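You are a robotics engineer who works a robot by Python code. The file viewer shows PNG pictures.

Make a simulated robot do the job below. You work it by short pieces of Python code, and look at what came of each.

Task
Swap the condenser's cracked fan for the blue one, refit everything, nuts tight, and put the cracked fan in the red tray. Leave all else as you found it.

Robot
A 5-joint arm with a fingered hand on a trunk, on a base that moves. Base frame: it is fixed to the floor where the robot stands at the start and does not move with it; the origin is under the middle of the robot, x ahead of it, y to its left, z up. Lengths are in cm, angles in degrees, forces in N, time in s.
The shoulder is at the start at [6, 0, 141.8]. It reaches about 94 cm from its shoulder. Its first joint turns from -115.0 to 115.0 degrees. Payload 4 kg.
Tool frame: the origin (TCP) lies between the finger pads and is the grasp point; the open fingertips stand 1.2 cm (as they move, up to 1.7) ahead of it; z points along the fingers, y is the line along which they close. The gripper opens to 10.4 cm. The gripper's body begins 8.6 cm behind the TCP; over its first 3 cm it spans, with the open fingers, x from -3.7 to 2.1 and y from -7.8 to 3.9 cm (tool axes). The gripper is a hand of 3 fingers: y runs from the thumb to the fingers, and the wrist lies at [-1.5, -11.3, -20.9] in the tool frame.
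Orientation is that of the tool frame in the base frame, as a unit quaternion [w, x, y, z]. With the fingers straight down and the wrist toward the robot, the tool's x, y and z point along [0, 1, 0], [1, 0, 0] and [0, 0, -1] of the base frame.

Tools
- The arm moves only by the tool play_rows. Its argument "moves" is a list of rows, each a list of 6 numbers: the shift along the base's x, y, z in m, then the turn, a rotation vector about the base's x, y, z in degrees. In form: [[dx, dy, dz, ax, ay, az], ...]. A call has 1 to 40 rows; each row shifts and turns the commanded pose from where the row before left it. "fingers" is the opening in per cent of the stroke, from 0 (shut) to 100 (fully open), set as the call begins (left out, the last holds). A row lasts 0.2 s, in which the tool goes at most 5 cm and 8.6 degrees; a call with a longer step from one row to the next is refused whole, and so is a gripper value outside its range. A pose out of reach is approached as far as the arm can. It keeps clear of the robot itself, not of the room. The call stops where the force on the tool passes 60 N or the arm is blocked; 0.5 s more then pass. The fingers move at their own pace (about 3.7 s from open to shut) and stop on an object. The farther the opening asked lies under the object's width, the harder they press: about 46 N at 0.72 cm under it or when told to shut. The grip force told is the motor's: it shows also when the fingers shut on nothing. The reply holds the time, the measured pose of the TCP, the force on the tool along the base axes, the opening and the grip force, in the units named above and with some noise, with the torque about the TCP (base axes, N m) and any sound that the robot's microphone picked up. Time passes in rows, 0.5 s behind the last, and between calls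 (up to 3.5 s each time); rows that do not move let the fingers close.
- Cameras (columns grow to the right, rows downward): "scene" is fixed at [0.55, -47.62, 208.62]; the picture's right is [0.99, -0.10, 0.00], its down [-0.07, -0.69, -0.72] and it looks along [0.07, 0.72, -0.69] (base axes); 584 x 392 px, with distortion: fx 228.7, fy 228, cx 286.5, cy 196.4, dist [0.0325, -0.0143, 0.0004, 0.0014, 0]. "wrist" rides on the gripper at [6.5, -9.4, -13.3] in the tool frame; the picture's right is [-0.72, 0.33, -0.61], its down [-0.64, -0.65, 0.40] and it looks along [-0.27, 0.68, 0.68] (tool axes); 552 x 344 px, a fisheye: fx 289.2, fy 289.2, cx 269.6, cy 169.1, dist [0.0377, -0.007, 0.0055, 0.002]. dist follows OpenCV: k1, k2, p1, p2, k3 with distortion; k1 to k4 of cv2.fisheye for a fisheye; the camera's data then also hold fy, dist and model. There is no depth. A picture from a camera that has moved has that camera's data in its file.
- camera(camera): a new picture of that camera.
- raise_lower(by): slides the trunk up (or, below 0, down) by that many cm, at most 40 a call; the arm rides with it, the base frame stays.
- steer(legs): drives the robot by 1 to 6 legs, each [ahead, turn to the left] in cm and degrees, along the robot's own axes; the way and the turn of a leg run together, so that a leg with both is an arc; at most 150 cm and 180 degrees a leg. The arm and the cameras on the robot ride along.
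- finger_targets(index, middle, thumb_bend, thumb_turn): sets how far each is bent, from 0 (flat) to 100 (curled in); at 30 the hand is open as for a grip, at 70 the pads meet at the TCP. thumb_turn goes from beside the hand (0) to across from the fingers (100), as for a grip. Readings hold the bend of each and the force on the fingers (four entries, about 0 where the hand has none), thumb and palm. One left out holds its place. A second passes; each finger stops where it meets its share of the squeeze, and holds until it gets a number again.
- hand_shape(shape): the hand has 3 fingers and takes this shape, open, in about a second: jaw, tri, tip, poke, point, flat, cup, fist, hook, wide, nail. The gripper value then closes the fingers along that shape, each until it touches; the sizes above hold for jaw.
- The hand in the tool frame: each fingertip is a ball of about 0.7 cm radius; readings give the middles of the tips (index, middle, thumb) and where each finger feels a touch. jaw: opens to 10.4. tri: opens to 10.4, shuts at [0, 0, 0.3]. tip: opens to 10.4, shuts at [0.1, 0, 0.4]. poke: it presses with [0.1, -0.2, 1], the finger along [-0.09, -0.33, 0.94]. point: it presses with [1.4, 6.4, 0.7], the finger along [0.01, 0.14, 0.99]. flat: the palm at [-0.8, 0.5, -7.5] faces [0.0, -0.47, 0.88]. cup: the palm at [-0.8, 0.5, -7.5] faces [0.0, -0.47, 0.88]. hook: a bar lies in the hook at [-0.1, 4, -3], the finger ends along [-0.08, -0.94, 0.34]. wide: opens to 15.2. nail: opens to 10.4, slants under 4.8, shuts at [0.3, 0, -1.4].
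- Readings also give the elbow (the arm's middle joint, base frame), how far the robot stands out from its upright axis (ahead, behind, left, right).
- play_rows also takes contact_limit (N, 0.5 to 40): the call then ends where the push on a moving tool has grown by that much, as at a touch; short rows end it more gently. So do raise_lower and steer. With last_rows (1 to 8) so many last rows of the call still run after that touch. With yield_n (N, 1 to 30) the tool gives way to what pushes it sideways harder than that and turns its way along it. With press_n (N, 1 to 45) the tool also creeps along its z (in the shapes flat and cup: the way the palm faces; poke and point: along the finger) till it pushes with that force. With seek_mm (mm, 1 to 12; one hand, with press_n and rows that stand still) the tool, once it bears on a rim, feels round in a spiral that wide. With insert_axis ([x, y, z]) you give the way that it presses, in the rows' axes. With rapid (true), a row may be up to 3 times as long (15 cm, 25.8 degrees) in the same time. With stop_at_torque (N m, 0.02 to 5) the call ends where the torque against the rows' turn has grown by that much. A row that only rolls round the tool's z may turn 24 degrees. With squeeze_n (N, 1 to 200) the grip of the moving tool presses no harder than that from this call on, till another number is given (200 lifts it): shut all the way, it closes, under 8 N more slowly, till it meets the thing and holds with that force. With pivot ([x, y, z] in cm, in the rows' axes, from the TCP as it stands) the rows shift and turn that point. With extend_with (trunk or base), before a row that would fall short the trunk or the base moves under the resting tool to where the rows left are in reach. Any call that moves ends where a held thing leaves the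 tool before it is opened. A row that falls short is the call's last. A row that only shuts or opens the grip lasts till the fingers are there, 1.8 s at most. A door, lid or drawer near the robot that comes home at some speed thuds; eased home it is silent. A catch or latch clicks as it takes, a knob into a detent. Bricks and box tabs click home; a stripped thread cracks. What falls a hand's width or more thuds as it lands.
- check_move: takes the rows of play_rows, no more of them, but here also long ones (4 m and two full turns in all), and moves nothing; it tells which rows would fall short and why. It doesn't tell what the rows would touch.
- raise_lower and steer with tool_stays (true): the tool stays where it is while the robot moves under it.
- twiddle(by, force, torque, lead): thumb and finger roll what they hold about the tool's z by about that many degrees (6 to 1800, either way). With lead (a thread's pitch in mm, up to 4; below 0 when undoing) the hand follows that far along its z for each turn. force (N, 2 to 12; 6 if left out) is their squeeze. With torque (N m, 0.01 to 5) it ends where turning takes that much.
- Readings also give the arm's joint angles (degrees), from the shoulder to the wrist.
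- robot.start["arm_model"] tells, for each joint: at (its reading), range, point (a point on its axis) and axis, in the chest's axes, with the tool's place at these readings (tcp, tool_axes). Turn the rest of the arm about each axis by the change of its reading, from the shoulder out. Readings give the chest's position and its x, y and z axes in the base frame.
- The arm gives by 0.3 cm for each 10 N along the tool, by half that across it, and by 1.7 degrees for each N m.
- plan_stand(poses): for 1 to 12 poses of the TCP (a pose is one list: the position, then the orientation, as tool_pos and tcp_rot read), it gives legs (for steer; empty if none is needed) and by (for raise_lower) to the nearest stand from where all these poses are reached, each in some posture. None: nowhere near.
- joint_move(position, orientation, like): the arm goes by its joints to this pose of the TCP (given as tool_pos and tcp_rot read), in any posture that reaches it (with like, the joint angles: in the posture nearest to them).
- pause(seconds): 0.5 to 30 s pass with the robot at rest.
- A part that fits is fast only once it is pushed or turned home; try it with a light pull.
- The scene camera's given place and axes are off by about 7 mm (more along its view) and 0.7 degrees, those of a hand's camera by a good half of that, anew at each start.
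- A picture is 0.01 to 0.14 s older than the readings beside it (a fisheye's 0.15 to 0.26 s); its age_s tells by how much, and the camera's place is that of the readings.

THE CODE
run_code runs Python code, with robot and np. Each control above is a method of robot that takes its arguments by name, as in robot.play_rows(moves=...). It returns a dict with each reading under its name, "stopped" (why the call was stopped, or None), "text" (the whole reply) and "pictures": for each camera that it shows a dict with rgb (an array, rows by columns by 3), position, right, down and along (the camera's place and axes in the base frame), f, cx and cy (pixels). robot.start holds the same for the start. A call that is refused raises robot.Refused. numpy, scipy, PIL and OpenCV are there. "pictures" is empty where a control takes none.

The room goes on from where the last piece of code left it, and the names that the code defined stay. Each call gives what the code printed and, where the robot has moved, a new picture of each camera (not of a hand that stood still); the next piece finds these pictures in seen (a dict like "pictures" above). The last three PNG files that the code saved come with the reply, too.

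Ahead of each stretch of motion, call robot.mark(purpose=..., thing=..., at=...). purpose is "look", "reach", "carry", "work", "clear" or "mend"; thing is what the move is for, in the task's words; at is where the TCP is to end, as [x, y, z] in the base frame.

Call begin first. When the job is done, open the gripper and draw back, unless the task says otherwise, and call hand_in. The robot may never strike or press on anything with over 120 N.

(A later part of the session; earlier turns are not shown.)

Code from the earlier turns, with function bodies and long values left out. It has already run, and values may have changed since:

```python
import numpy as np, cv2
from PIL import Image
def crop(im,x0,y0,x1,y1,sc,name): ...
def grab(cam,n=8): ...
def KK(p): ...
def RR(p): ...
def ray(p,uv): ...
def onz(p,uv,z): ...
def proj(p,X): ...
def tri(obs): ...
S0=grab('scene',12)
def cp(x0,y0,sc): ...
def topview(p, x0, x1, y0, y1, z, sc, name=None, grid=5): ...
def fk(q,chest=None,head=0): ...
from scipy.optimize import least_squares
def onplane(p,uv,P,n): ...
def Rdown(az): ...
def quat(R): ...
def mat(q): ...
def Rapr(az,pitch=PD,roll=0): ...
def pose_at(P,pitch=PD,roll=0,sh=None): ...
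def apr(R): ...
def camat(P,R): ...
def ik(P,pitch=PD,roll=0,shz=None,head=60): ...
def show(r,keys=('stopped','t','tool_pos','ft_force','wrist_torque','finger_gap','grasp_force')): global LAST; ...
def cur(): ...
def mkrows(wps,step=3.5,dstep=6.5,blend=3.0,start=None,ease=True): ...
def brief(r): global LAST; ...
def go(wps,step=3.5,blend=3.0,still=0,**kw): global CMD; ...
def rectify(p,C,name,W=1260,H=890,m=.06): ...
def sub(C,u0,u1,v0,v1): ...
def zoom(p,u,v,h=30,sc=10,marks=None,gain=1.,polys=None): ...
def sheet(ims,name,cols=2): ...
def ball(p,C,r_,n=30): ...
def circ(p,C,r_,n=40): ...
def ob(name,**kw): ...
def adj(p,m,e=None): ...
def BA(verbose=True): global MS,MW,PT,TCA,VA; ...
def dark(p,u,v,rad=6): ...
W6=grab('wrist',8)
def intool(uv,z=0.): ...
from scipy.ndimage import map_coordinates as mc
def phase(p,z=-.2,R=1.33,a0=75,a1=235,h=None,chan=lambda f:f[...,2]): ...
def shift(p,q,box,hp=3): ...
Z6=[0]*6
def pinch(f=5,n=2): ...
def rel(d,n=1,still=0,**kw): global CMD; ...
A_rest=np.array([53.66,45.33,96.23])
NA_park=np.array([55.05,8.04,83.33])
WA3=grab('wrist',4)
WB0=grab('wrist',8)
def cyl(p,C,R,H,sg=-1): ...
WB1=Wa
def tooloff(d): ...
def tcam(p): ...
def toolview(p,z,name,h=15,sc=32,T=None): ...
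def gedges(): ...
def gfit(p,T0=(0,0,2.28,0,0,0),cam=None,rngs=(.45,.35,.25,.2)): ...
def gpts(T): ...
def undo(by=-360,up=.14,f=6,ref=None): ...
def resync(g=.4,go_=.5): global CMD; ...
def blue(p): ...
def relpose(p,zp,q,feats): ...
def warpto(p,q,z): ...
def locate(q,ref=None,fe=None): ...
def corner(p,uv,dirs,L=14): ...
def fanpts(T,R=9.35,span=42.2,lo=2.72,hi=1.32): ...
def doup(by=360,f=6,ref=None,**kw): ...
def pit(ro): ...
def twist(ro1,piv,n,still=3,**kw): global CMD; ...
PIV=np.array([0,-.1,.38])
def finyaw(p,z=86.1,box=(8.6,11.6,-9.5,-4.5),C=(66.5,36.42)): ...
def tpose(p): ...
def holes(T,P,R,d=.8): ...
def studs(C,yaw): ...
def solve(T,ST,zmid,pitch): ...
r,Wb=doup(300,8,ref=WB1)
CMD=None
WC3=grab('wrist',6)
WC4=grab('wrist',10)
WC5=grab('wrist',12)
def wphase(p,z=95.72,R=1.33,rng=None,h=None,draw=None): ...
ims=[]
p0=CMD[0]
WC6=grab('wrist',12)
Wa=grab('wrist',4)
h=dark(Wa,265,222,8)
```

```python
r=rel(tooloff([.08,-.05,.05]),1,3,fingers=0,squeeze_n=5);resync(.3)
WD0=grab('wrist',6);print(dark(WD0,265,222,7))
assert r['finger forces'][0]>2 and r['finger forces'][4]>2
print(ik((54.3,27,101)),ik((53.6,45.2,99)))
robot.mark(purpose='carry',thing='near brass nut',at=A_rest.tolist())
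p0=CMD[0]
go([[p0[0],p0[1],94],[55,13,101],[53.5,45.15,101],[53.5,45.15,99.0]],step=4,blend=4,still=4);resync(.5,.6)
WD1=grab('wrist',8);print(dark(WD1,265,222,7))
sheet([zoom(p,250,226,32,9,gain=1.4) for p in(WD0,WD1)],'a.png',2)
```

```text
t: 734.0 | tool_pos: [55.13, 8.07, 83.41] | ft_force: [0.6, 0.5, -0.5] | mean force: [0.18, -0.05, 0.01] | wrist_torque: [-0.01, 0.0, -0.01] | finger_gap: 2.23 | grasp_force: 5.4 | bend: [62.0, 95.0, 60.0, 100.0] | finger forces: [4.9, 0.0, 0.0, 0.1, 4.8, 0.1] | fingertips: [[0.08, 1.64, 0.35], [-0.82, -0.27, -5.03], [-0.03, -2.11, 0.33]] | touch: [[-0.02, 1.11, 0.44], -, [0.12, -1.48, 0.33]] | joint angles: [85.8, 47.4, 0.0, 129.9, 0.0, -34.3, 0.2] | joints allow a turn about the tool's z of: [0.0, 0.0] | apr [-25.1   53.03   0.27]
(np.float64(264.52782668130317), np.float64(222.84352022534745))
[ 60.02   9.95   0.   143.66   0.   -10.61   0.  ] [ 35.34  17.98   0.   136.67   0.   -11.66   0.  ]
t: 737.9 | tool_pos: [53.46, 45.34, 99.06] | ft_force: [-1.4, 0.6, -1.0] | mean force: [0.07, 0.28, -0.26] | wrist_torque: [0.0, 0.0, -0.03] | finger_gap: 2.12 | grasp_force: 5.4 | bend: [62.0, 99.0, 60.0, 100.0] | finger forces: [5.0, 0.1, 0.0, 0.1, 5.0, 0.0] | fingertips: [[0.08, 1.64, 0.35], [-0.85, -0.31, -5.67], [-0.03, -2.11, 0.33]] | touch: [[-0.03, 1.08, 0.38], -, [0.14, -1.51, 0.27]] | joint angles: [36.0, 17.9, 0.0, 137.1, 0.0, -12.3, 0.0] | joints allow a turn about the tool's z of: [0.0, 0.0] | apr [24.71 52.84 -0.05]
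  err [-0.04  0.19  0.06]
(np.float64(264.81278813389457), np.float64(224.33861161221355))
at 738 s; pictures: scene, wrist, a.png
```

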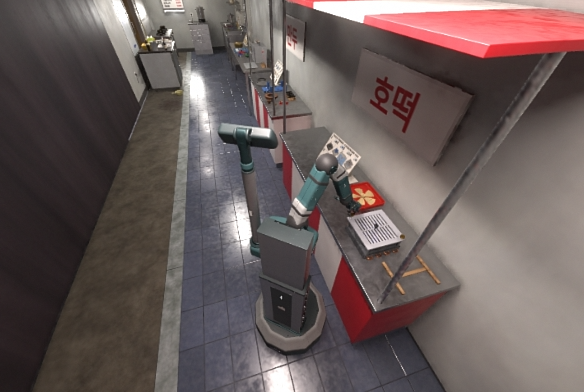

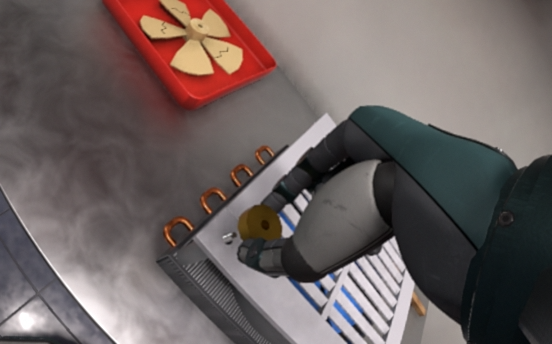

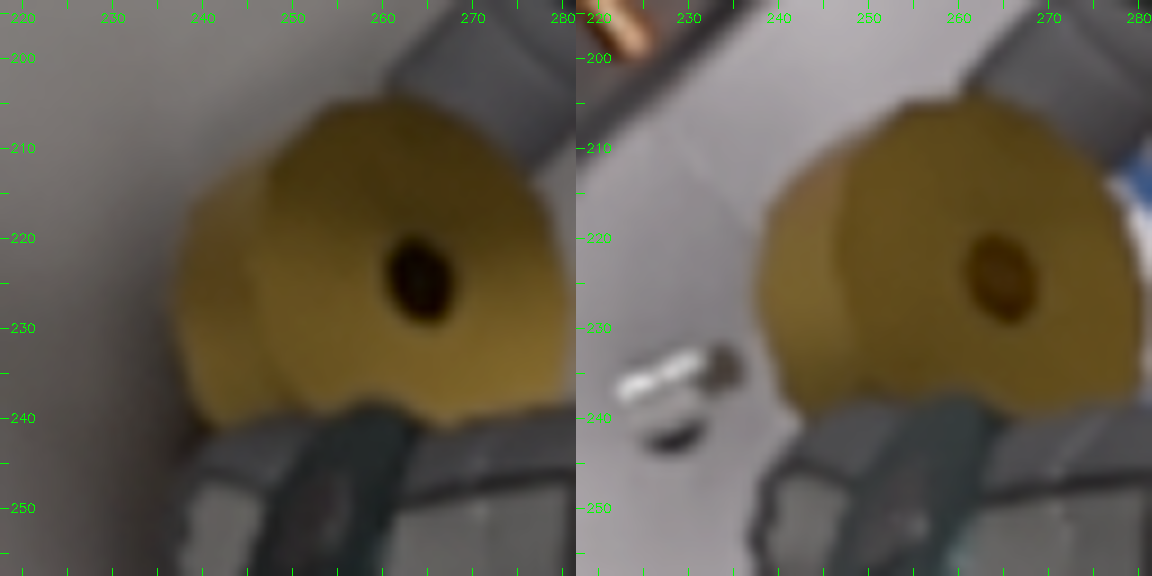

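```python
zc=CMD[0][2]
ks=intool((226.7,237.7),zc-94.56);kt=intool((232.7,235.1),zc-95.38);kn=intool((264.8,224.5),0.1);print(ks,kt,kn)
d=(ks+kt)/2-kn;tgt=CMD[0]+tooloff([d[0],d[1],d[2]]);print(tgt)
r=go([[tgt[0],tgt[1],97.2],[tgt[0],tgt[1],95.85]],step=.3,blend=.2,contact_limit=2)
WD2=grab('wrist',6);print(dark(WD2,265,224,7))
sheet([zoom(p,255,226,40,7,gain=1.4) for p in(WD1,WD2)],'a.png',2)
```

```text
[0.16 0.03 4.47] [0.15 0.04 3.65] [-0.08 -0.01  0.1 ]
[53.43 45.48 95.07]
t: 740.7 | tool_pos: [53.57, 45.36, 96.36] | ft_force: [0.8, -0.5, 0.3] | wrist_torque: [-0.01, -0.02, 0.01] | finger_gap: 2.09 | grasp_force: 5.1 | bend: [62.0, 99.0, 60.0, 100.0] | finger forces: [4.9, 0.0, 0.1, 0.1, 5.1, 0.0] | fingertips: [[0.08, 1.64, 0.35], [-0.85, -0.31, -5.67], [-0.03, -2.11, 0.33]] | touch: [[-0.14, 1.19, 0.37], -, [0.16, -1.5, 0.32]] | joint angles: [35.7, 22.8, 0.0, 136.7, 0.0, -16.7, -0.2] | joints allow a turn about the tool's z of: [0.0, 0.0] | stopped in row 11: the force on the tool changed by as much as was asked; the commanded pose now lies on the row's line, as far along as the tool got | apr [25.13 52.84 -0.06]
(np.float64(265.2226100966703), np.float64(224.59452201933408))
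at 741 s; pictures: scene, wrist, a.png
```

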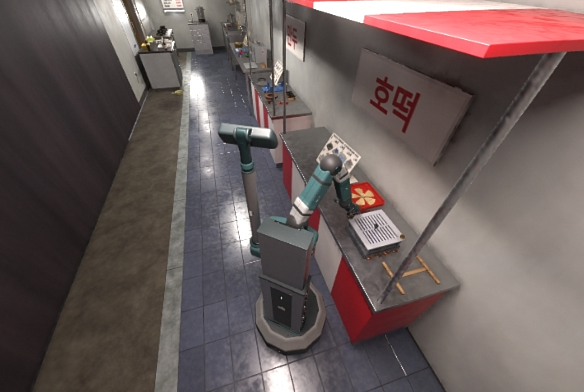

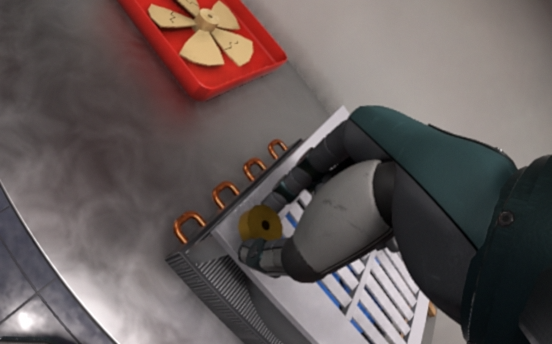

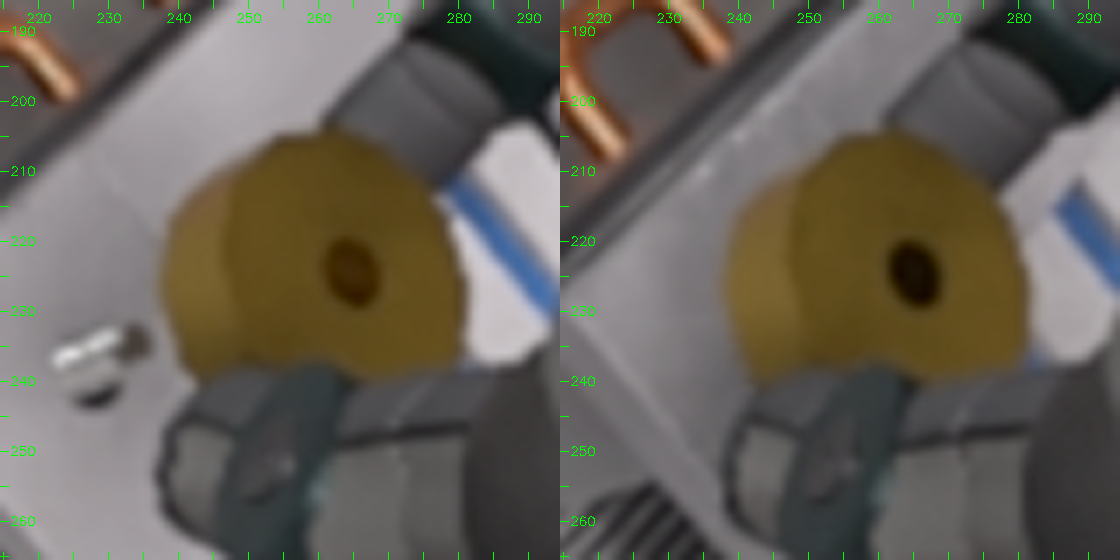

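```python
robot.mark(purpose='work',thing='near brass nut',at=[53.5,45.4,95.9])
BX=[(208,176,242,208),(205,215,232,245),(257,215,274,234)]
r,Wb=doup(215,5,ref=WD2)
```

```text
t: 755.3 | tool_pos: [53.57, 45.37, 96.38] | ft_force: [0.3, -0.3, 0.2] | wrist_torque: [-0.01, -0.04, -0.02] | finger_gap: 2.44 | grasp_force: 0.1 | bend: [60.0, 94.0, 64.0, 100.0] | finger forces: [0.1, 0.0, 0.1, 0.0, 0.0, 0.0] | fingertips: [[1.09, 1.92, 0.48], [-0.81, -0.25, -4.93], [-0.87, -2.24, 0.23]] | joint angles: [35.7, 22.8, 0.0, 136.7, 0.0, -16.6, -0.2] | fingers rolled: 215.0 | strokes: 7 | apr [25.13 52.84 -0.06]
[264.58 224.88] [array([ 0.05, -0.01]), array([0.07, 0.02]), array([-0.62,  0.21])]
  from ref [array([ 0.04, -0.02]), array([0.07, 0.01]), array([-0.63,  0.22])]
at 755 s; pictures: scene, wrist, a.png
```

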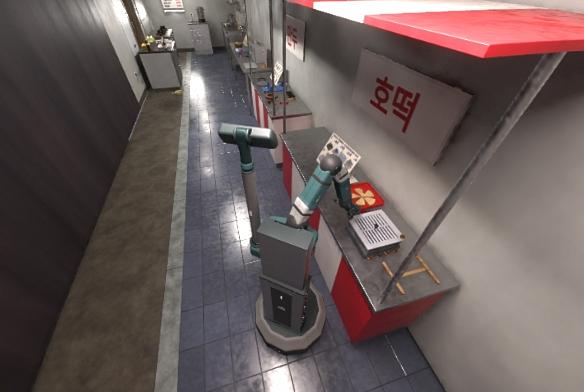

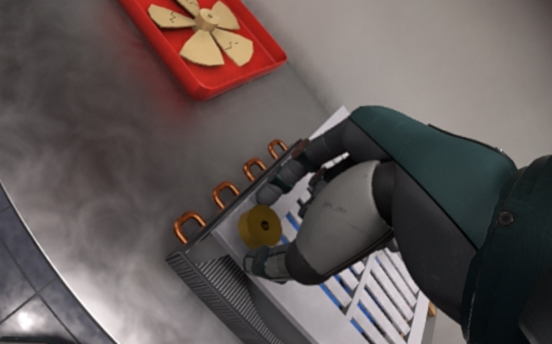

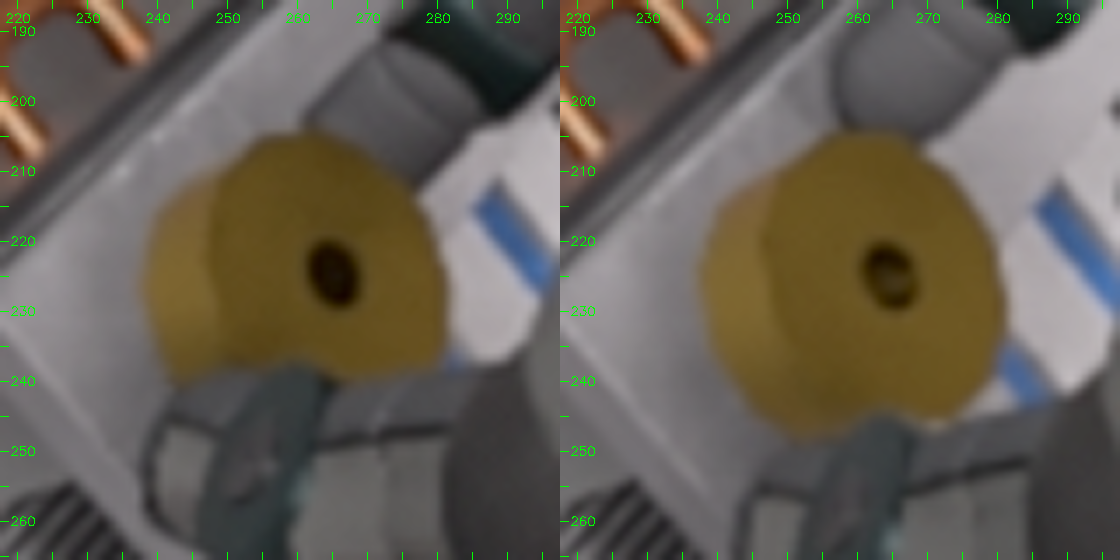

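```python
resync();rel(tooloff([-.06,-.08,.28]),1,1)
r,Wb=doup(400,6,ref=WD2)
if r['stopped'] is None:
    rel([0,0,-.17],1,1)
    r,Wb=doup(400,6,ref=WD2)
if r['stopped'] is None: r,Wb=doup(400,8,ref=WD2)
```

```text
t: 756.1 | tool_pos: [53.46, 45.41, 96.19] | ft_force: [0.4, 0.0, 0.4] | wrist_torque: [0.0, 0.01, 0.02] | finger_gap: 3.1 | grasp_force: 0.1 | bend: [58.0, 93.0, 59.0, 100.0] | finger forces: [0.0, 0.0, 0.0, 0.1, 0.0, 0.1] | fingertips: [[0.03, 2.19, 0.41], [-0.88, -0.28, -4.63], [0.05, -2.44, 0.28]] | joint angles: [35.7, 23.2, 0.0, 136.9, 0.0, -17.2, -0.2] | joints allow a turn about the tool's z of: [0.0, 0.0] | apr [25.13 52.84 -0.06]
t: 782.5 | tool_pos: [53.46, 45.41, 96.2] | ft_force: [-0.5, -0.4, 0.4] | mean force: [-0.88, -0.3, -0.03] | wrist_torque: [-0.03, 0.01, -0.01] | finger_gap: 3.09 | grasp_force: 0.1 | bend: [59.0, 94.0, 61.0, 100.0] | finger forces: [0.0, 0.1, 0.1, 0.0, 0.0, 0.0] | fingertips: [[0.7, 2.21, 0.42], [-0.9, -0.35, -4.87], [-0.63, -2.23, 0.34]] | joint angles: [35.7, 23.1, 0.0, 136.9, 0.0, -17.2, -0.2] | fingers rolled: 400.0 | strokes: 12 | apr [25.13 52.84 -0.06]
[266.67 222.14] [array([ 0.5 , -0.19]), array([ 0.51, -0.16]), array([-0.79,  0.21])]
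  from ref [array([ 1.87, -2.07]), array([ 3.02, -3.21]), array([ 1.35, -2.58])]
t: 783.2 | tool_pos: [53.39, 45.42, 95.99] | ft_force: [0.3, 0.8, 0.2] | wrist_torque: [-0.01, -0.01, 0.02] | finger_gap: 3.25 | grasp_force: 0.0 | bend: [57.0, 93.0, 58.0, 100.0] | finger forces: [0.0, 0.0, 0.1, 0.1, 0.0, 0.0] | fingertips: [[-0.04, 2.23, 0.39], [-0.88, -0.28, -4.81], [0.01, -2.39, 0.28]] | joint angles: [35.7, 23.5, 0.0, 136.9, 0.0, -17.5, -0.2] | joints allow a turn about the tool's z of: [0.0, 0.0] | apr [25.13 52.84 -0.06]
t: 807.6 | tool_pos: [53.39, 45.42, 95.98] | ft_force: [-0.6, -0.3, 0.0] | mean force: [0.36, -0.52, 0.03] | wrist_torque: [0.01, 0.02, 0.02] | finger_gap: 2.79 | grasp_force: 0.0 | bend: [58.0, 94.0, 63.0, 100.0] | finger forces: [0.0, 0.1, 0.0, 0.1, 0.0, 0.0] | fingertips: [[0.64, 2.2, 0.39], [-0.86, -0.33, -4.84], [-0.72, -2.25, 0.39]] | joint angles: [35.7, 23.4, 0.0, 136.9, 0.0, -17.5, -0.2] | fingers rolled: 399.0 | strokes: 11 | apr [25.13 52.84 -0.06]
[267.11 221.92] [array([ 0.28, -0.2 ]), array([ 0.37, -0.24]), array([-0.66,  0.  ])]
  from ref [array([ 2.48, -2.56]), array([ 4.17, -4.02]), array([ 1.86, -2.74])]
t: 828.4 | tool_pos: [53.38, 45.44, 95.98] | ft_force: [0.5, -0.7, 0.4] | mean force: [-1.37, -0.88, 0.09] | wrist_torque: [0.02, 0.01, 0.01] | finger_gap: 2.86 | grasp_force: 0.1 | bend: [57.0, 95.0, 60.0, 100.0] | finger forces: [0.1, 0.0, 0.0, 0.1, 0.0, 0.1] | fingertips: [[0.0, 2.31, 0.45], [-0.85, -0.29, -4.96], [-0.02, -2.38, 0.43]] | joint angles: [35.7, 23.4, 0.0, 136.9, 0.0, -17.5, -0.2] | fingers rolled: 343.0 | strokes: 9 | stopped: it turns too hard, or the strokes slip, at about 0.16 N m | apr [25.28 52.84 -0.06]
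[266.61 222.41] [array([0.09, 0.18]), array([0.06, 0.22]), array([-0.38,  0.65])]
  from ref [array([ 2.56, -2.36]), array([ 4.35, -3.95]), array([ 1.47, -2.27])]
at 828 s; pictures: scene, wrist, a.png
```

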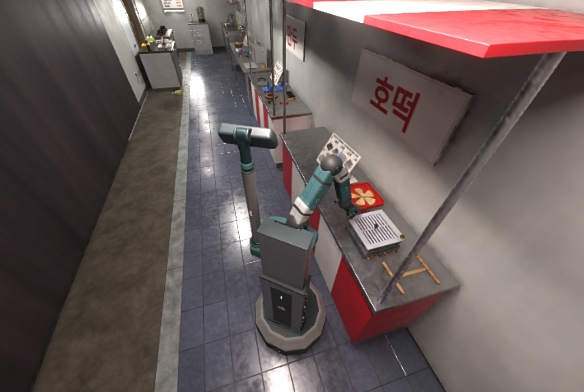

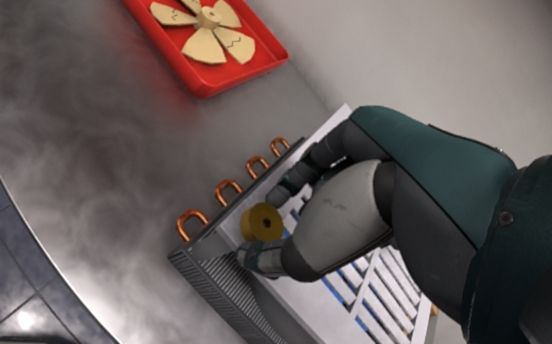

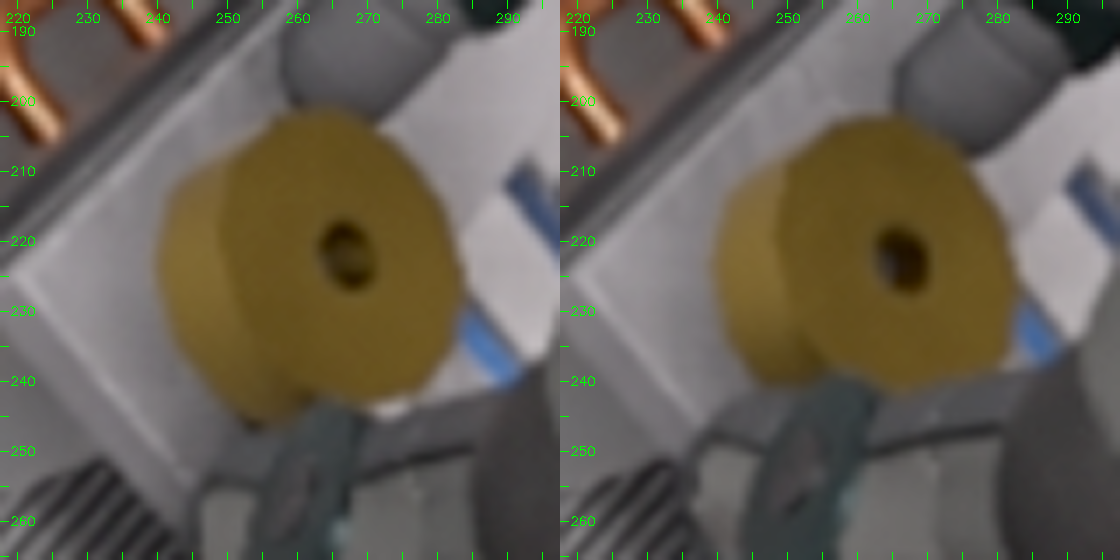

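```python
WD3=grab('wrist',12);h=dark(WD3,266.6,222.4,7);print(wphase(WD3,rng=[(-80,65)],h=h)[0],'| orig',wphase(W6,rng=[(-80,65)])[0])
CMD=None;resync()
rel(tooloff([-.1,0,.06]),1,6,fingers=0,squeeze_n=12);resync(.5,.5)
r=twist(16,PIV,6,still=2,stop_at_torque=.18)
WD4=grab('wrist',12);print(wphase(WD4,rng=[(-85,55)])[0])
sheet([zoom(p,258,225,36,8,gain=1.6) for p in(W6,WD3,WD4)],'a.png',2)
```

```text
C [53.95 45.31 95.72] amp 0.018 phase 21.4 | orig C [54.11 45.47 95.72] amp 0.021 phase 10.9
t: 830.3 | tool_pos: [53.37, 45.25, 95.96] | ft_force: [-1.0, -0.2, -0.2] | mean force: [-0.58, 0.01, 0.18] | wrist_torque: [0.0, 0.01, -0.04] | finger_gap: 2.43 | grasp_force: 11.7 | bend: [62.0, 100.0, 61.0, 100.0] | finger forces: [10.1, 0.0, 0.0, 0.1, 10.8, 0.1] | fingertips: [[0.12, 1.78, 0.32], [-0.86, -0.31, -5.73], [0.16, -1.77, 0.29]] | touch: [[0.13, 1.42, 0.28], -, [0.01, -1.27, 0.36]] | joint angles: [35.9, 23.5, 0.0, 137.0, 0.0, -17.7, -0.3] | joints allow a turn about the tool's z of: [0.0, 0.0] | apr [24.92 52.87 -0.32]
t: 832.1 | tool_pos: [53.4, 45.29, 95.95] | ft_force: [-2.7, -0.6, -0.7] | mean force: [-2.51, -0.25, 0.43] | wrist_torque: [0.0, 0.02, 0.09] | finger_gap: 2.32 | grasp_force: 12.3 | bend: [63.0, 100.0, 62.0, 100.0] | finger forces: [9.7, 0.0, 0.0, 0.0, 12.1, 0.0] | fingertips: [[0.12, 1.68, 0.27], [-0.81, -0.21, -5.96], [-0.24, -1.82, 0.32]] | touch: [[0.04, 1.34, 0.28], -, [-0.23, -1.29, 0.3]] | joint angles: [37.1, 23.8, 0.0, 138.2, 0.0, -20.0, 16.0] | joints allow a turn about the tool's z of: [0.0, 0.0] | apr [23.44 52.16 15.84]
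C [53.63 45.4  95.72] amp 0.010 phase 19.8
at 832 s; pictures: scene, wrist, a.png
```

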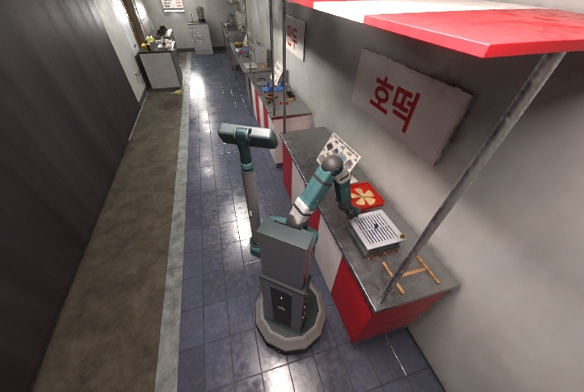

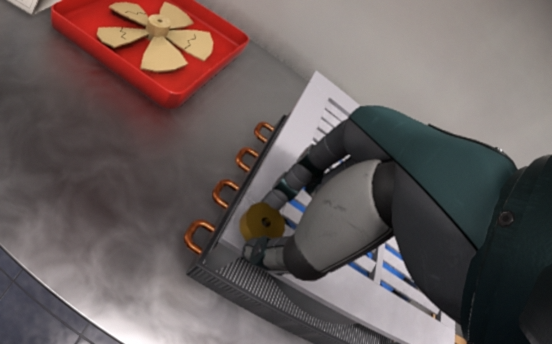

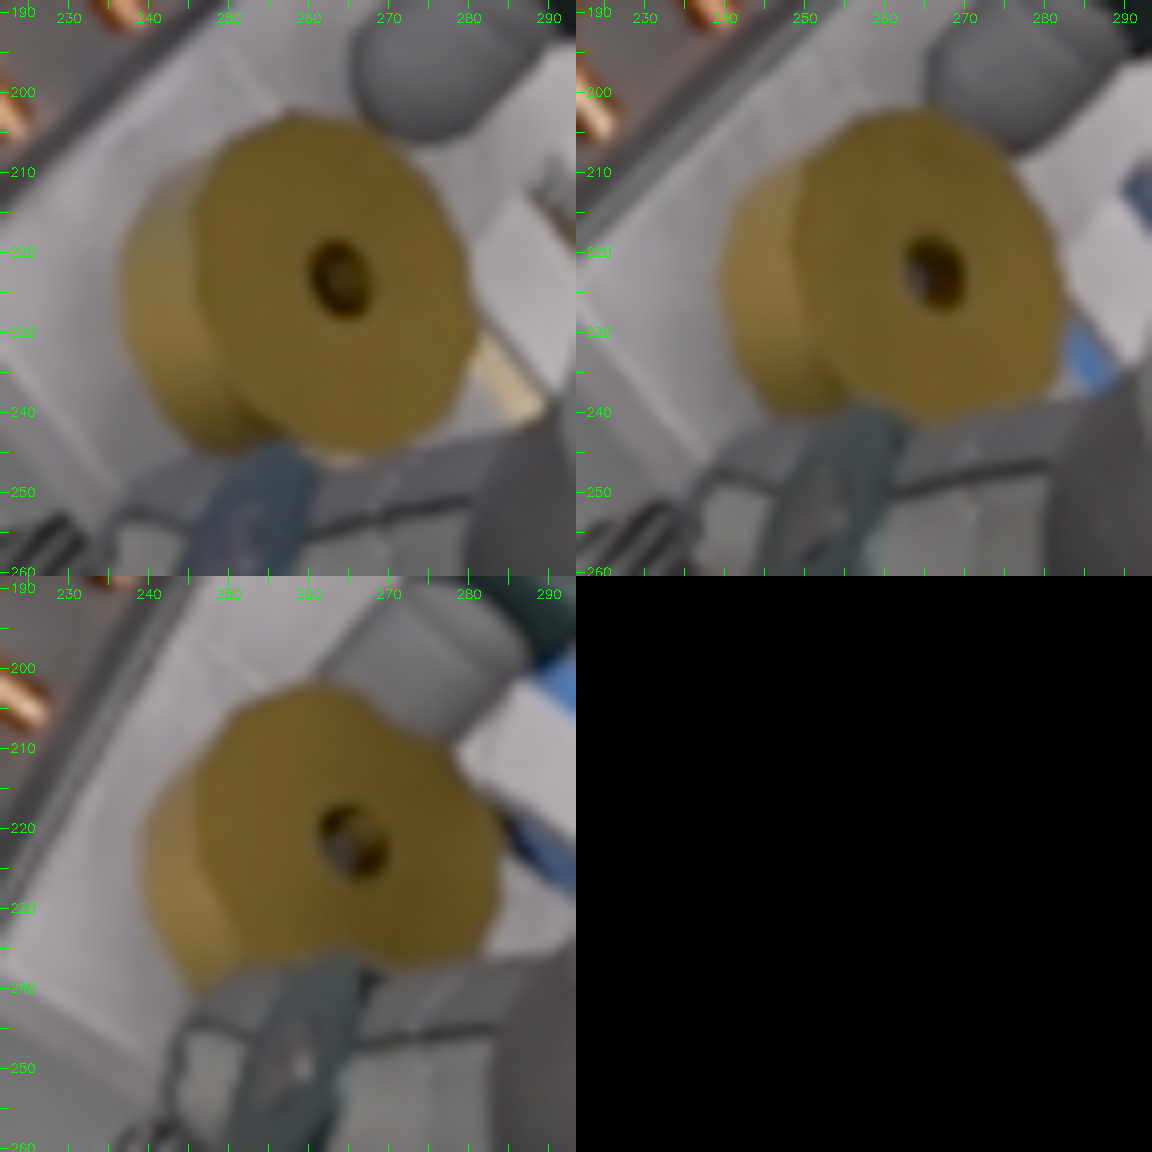

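```python
r=twist(32,PIV,6,still=2,stop_at_torque=.12)
WD5=grab('wrist',12);print(wphase(WD5,rng=[(-95,40)])[0])
```

```text
t: 834.6 | tool_pos: [53.34, 45.21, 95.96] | ft_force: [-1.7, -1.7, -0.2] | mean force: [-1.06, -1.14, 0.11] | wrist_torque: [-0.05, -0.03, 0.19] | finger_gap: 2.23 | grasp_force: 12.0 | bend: [62.0, 100.0, 62.0, 100.0] | finger forces: [11.6, 0.0, 0.1, 0.0, 13.2, 0.0] | fingertips: [[0.11, 1.76, 0.45], [-0.81, -0.21, -5.96], [0.02, -1.79, 0.28]] | touch: [[0.0, 1.3, 0.33], -, [0.1, -1.3, 0.26]] | joint angles: [38.1, 24.8, 0.0, 141.4, 0.0, -27.4, 31.9] | joints allow a turn about the tool's z of: [0.0, 0.0] | apr [22.81 48.63 32.03]
C [53.71 45.29 95.72] amp 0.013 phase 20.5
at 835 s; pictures: scene, wrist
```

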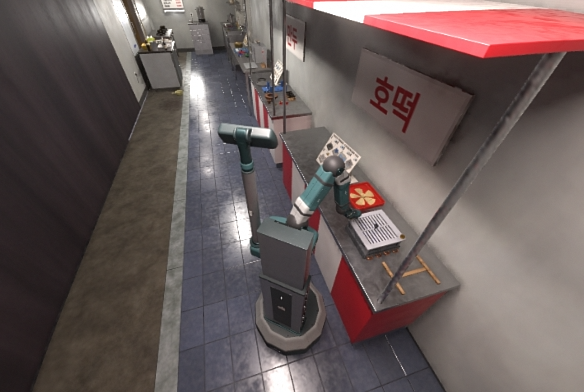

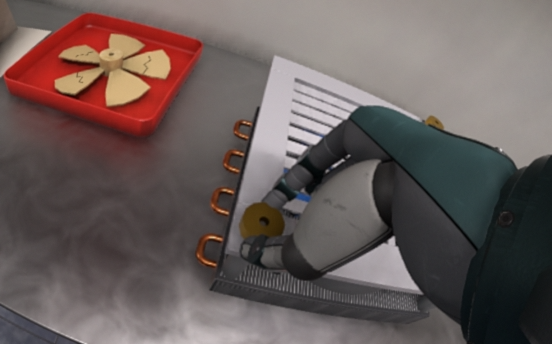

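```python
print(ik((50,50,114)))
robot.mark(purpose='clear',thing='near brass nut',at=[50,50,114])
brief(robot.play_rows(moves=[Z6],fingers=40));resync(.3,.3)
p0=CMD[0]
go([[p0[0],p0[1],101,pit(24),24],[50,50,114]],step=3,blend=2,fingers=100,still=3)
WE=grab('wrist',10);SE=grab('scene',10)
crop(WE['rgb'],0,0,450,344,3,'a.png')
Image.fromarray(np.hstack([cv2.resize(p['rgb'][120:310,305:455],None,fx=4.5,fy=4.5,interpolation=cv2.INTER_CUBIC) for p in(S0,SE)])).save('b.png')
```

```text
[ 27.53  -3.93   0.   131.08   0.    15.84   0.  ]
t: 835.9 | tool_pos: [53.37, 45.1, 95.82] | ft_force: [-0.2, -0.6, -0.6] | mean force: [-0.76, -0.44, -0.09] | wrist_torque: [0.03, -0.04, 0.01] | finger_gap: 4.23 | grasp_force: 0.0 | bend: [54.0, 94.0, 54.0, 100.0] | finger forces: [0.0, 0.0, 0.0, 0.0, 0.0, 0.0] | fingertips: [[0.01, 2.81, 0.41], [-0.88, -0.47, -4.78], [-0.01, -2.88, 0.27]] | joint angles: [38.3, 24.8, 0.0, 141.3, 0.0, -27.4, 32.0] | joints allow a turn about the tool's z of: [0.0, 0.0] | apr [22.51 48.68 32.06]
t: 838.3 | tool_pos: [50.06, 49.82, 114.19] | ft_force: [-0.6, -0.5, 0.6] | mean force: [-0.29, -0.06, 0.19] | wrist_torque: [0.01, -0.01, -0.03] | finger_gap: 9.81 | grasp_force: 0.1 | bend: [30.0, 93.0, 34.0, 97.0] | finger forces: [0.0, 0.0, 0.0, 0.1, 0.1, 0.1] | fingertips: [[0.02, 5.89, 0.11], [-0.86, -0.43, -4.62], [0.05, -5.96, 0.15]] | joint angles: [28.4, -3.9, 0.0, 131.1, 0.0, 16.0, -0.1] | joints allow a turn about the tool's z of: [0.0, 0.0] | apr [32.5  53.05  0.17]
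  err [ 0.06 -0.18  0.19]
at 838 s; pictures: scene, wrist, a.png, b.png
```

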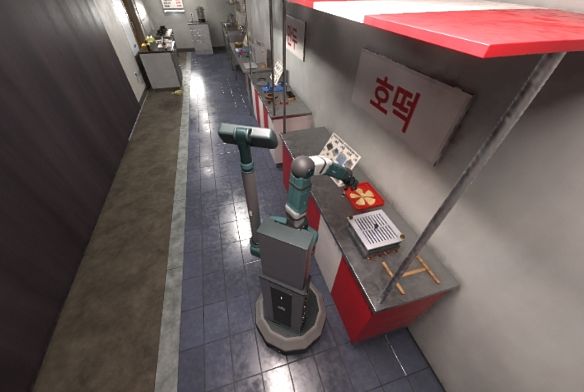

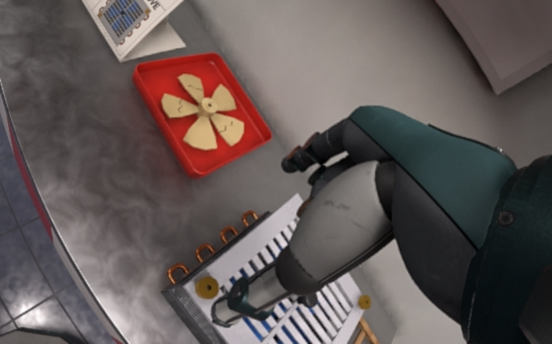

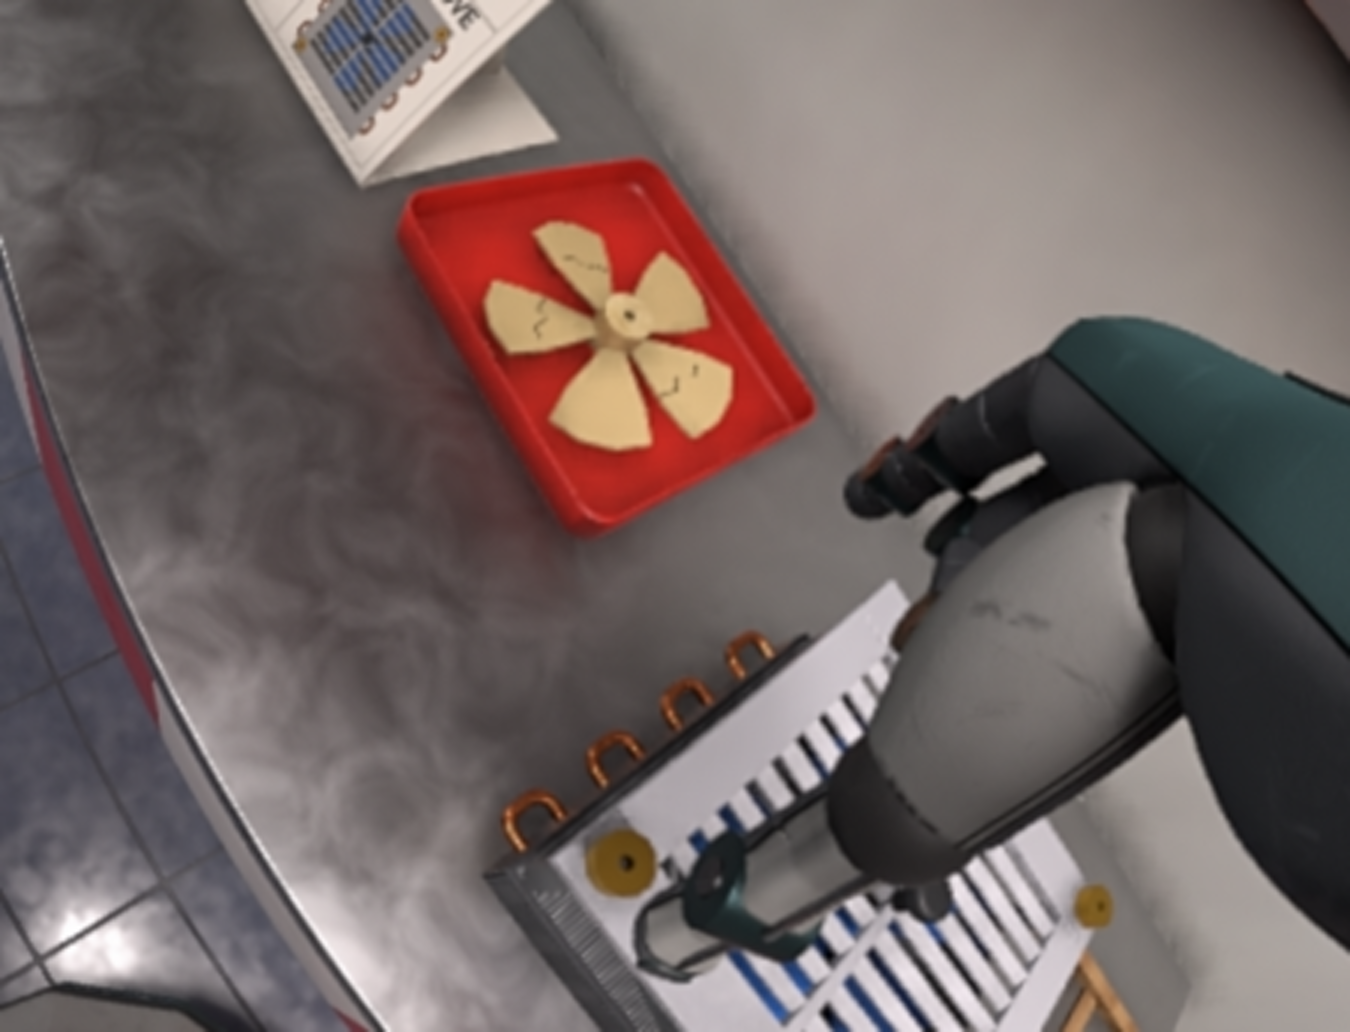

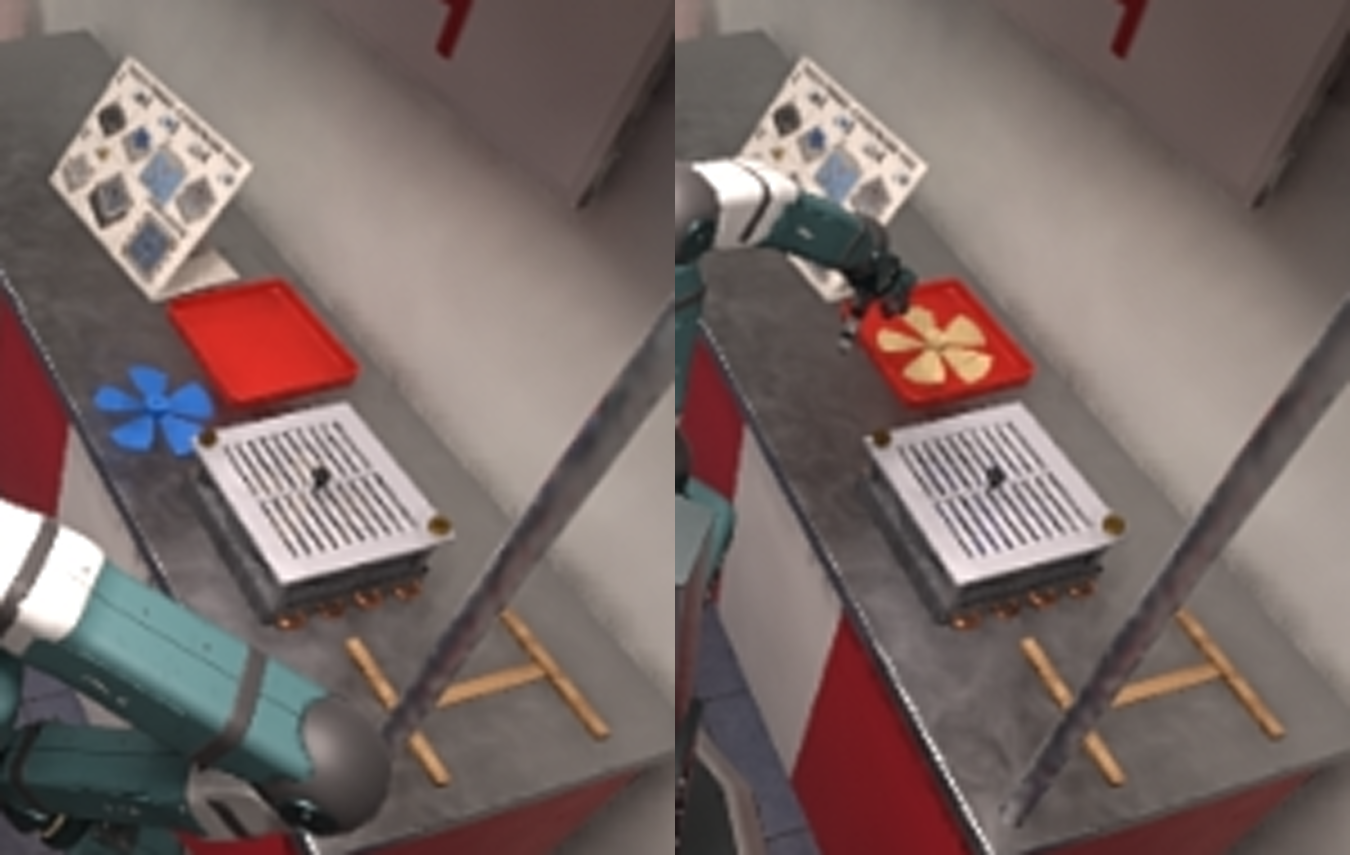

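Request:
hand_in()

```text
Handed in.
```

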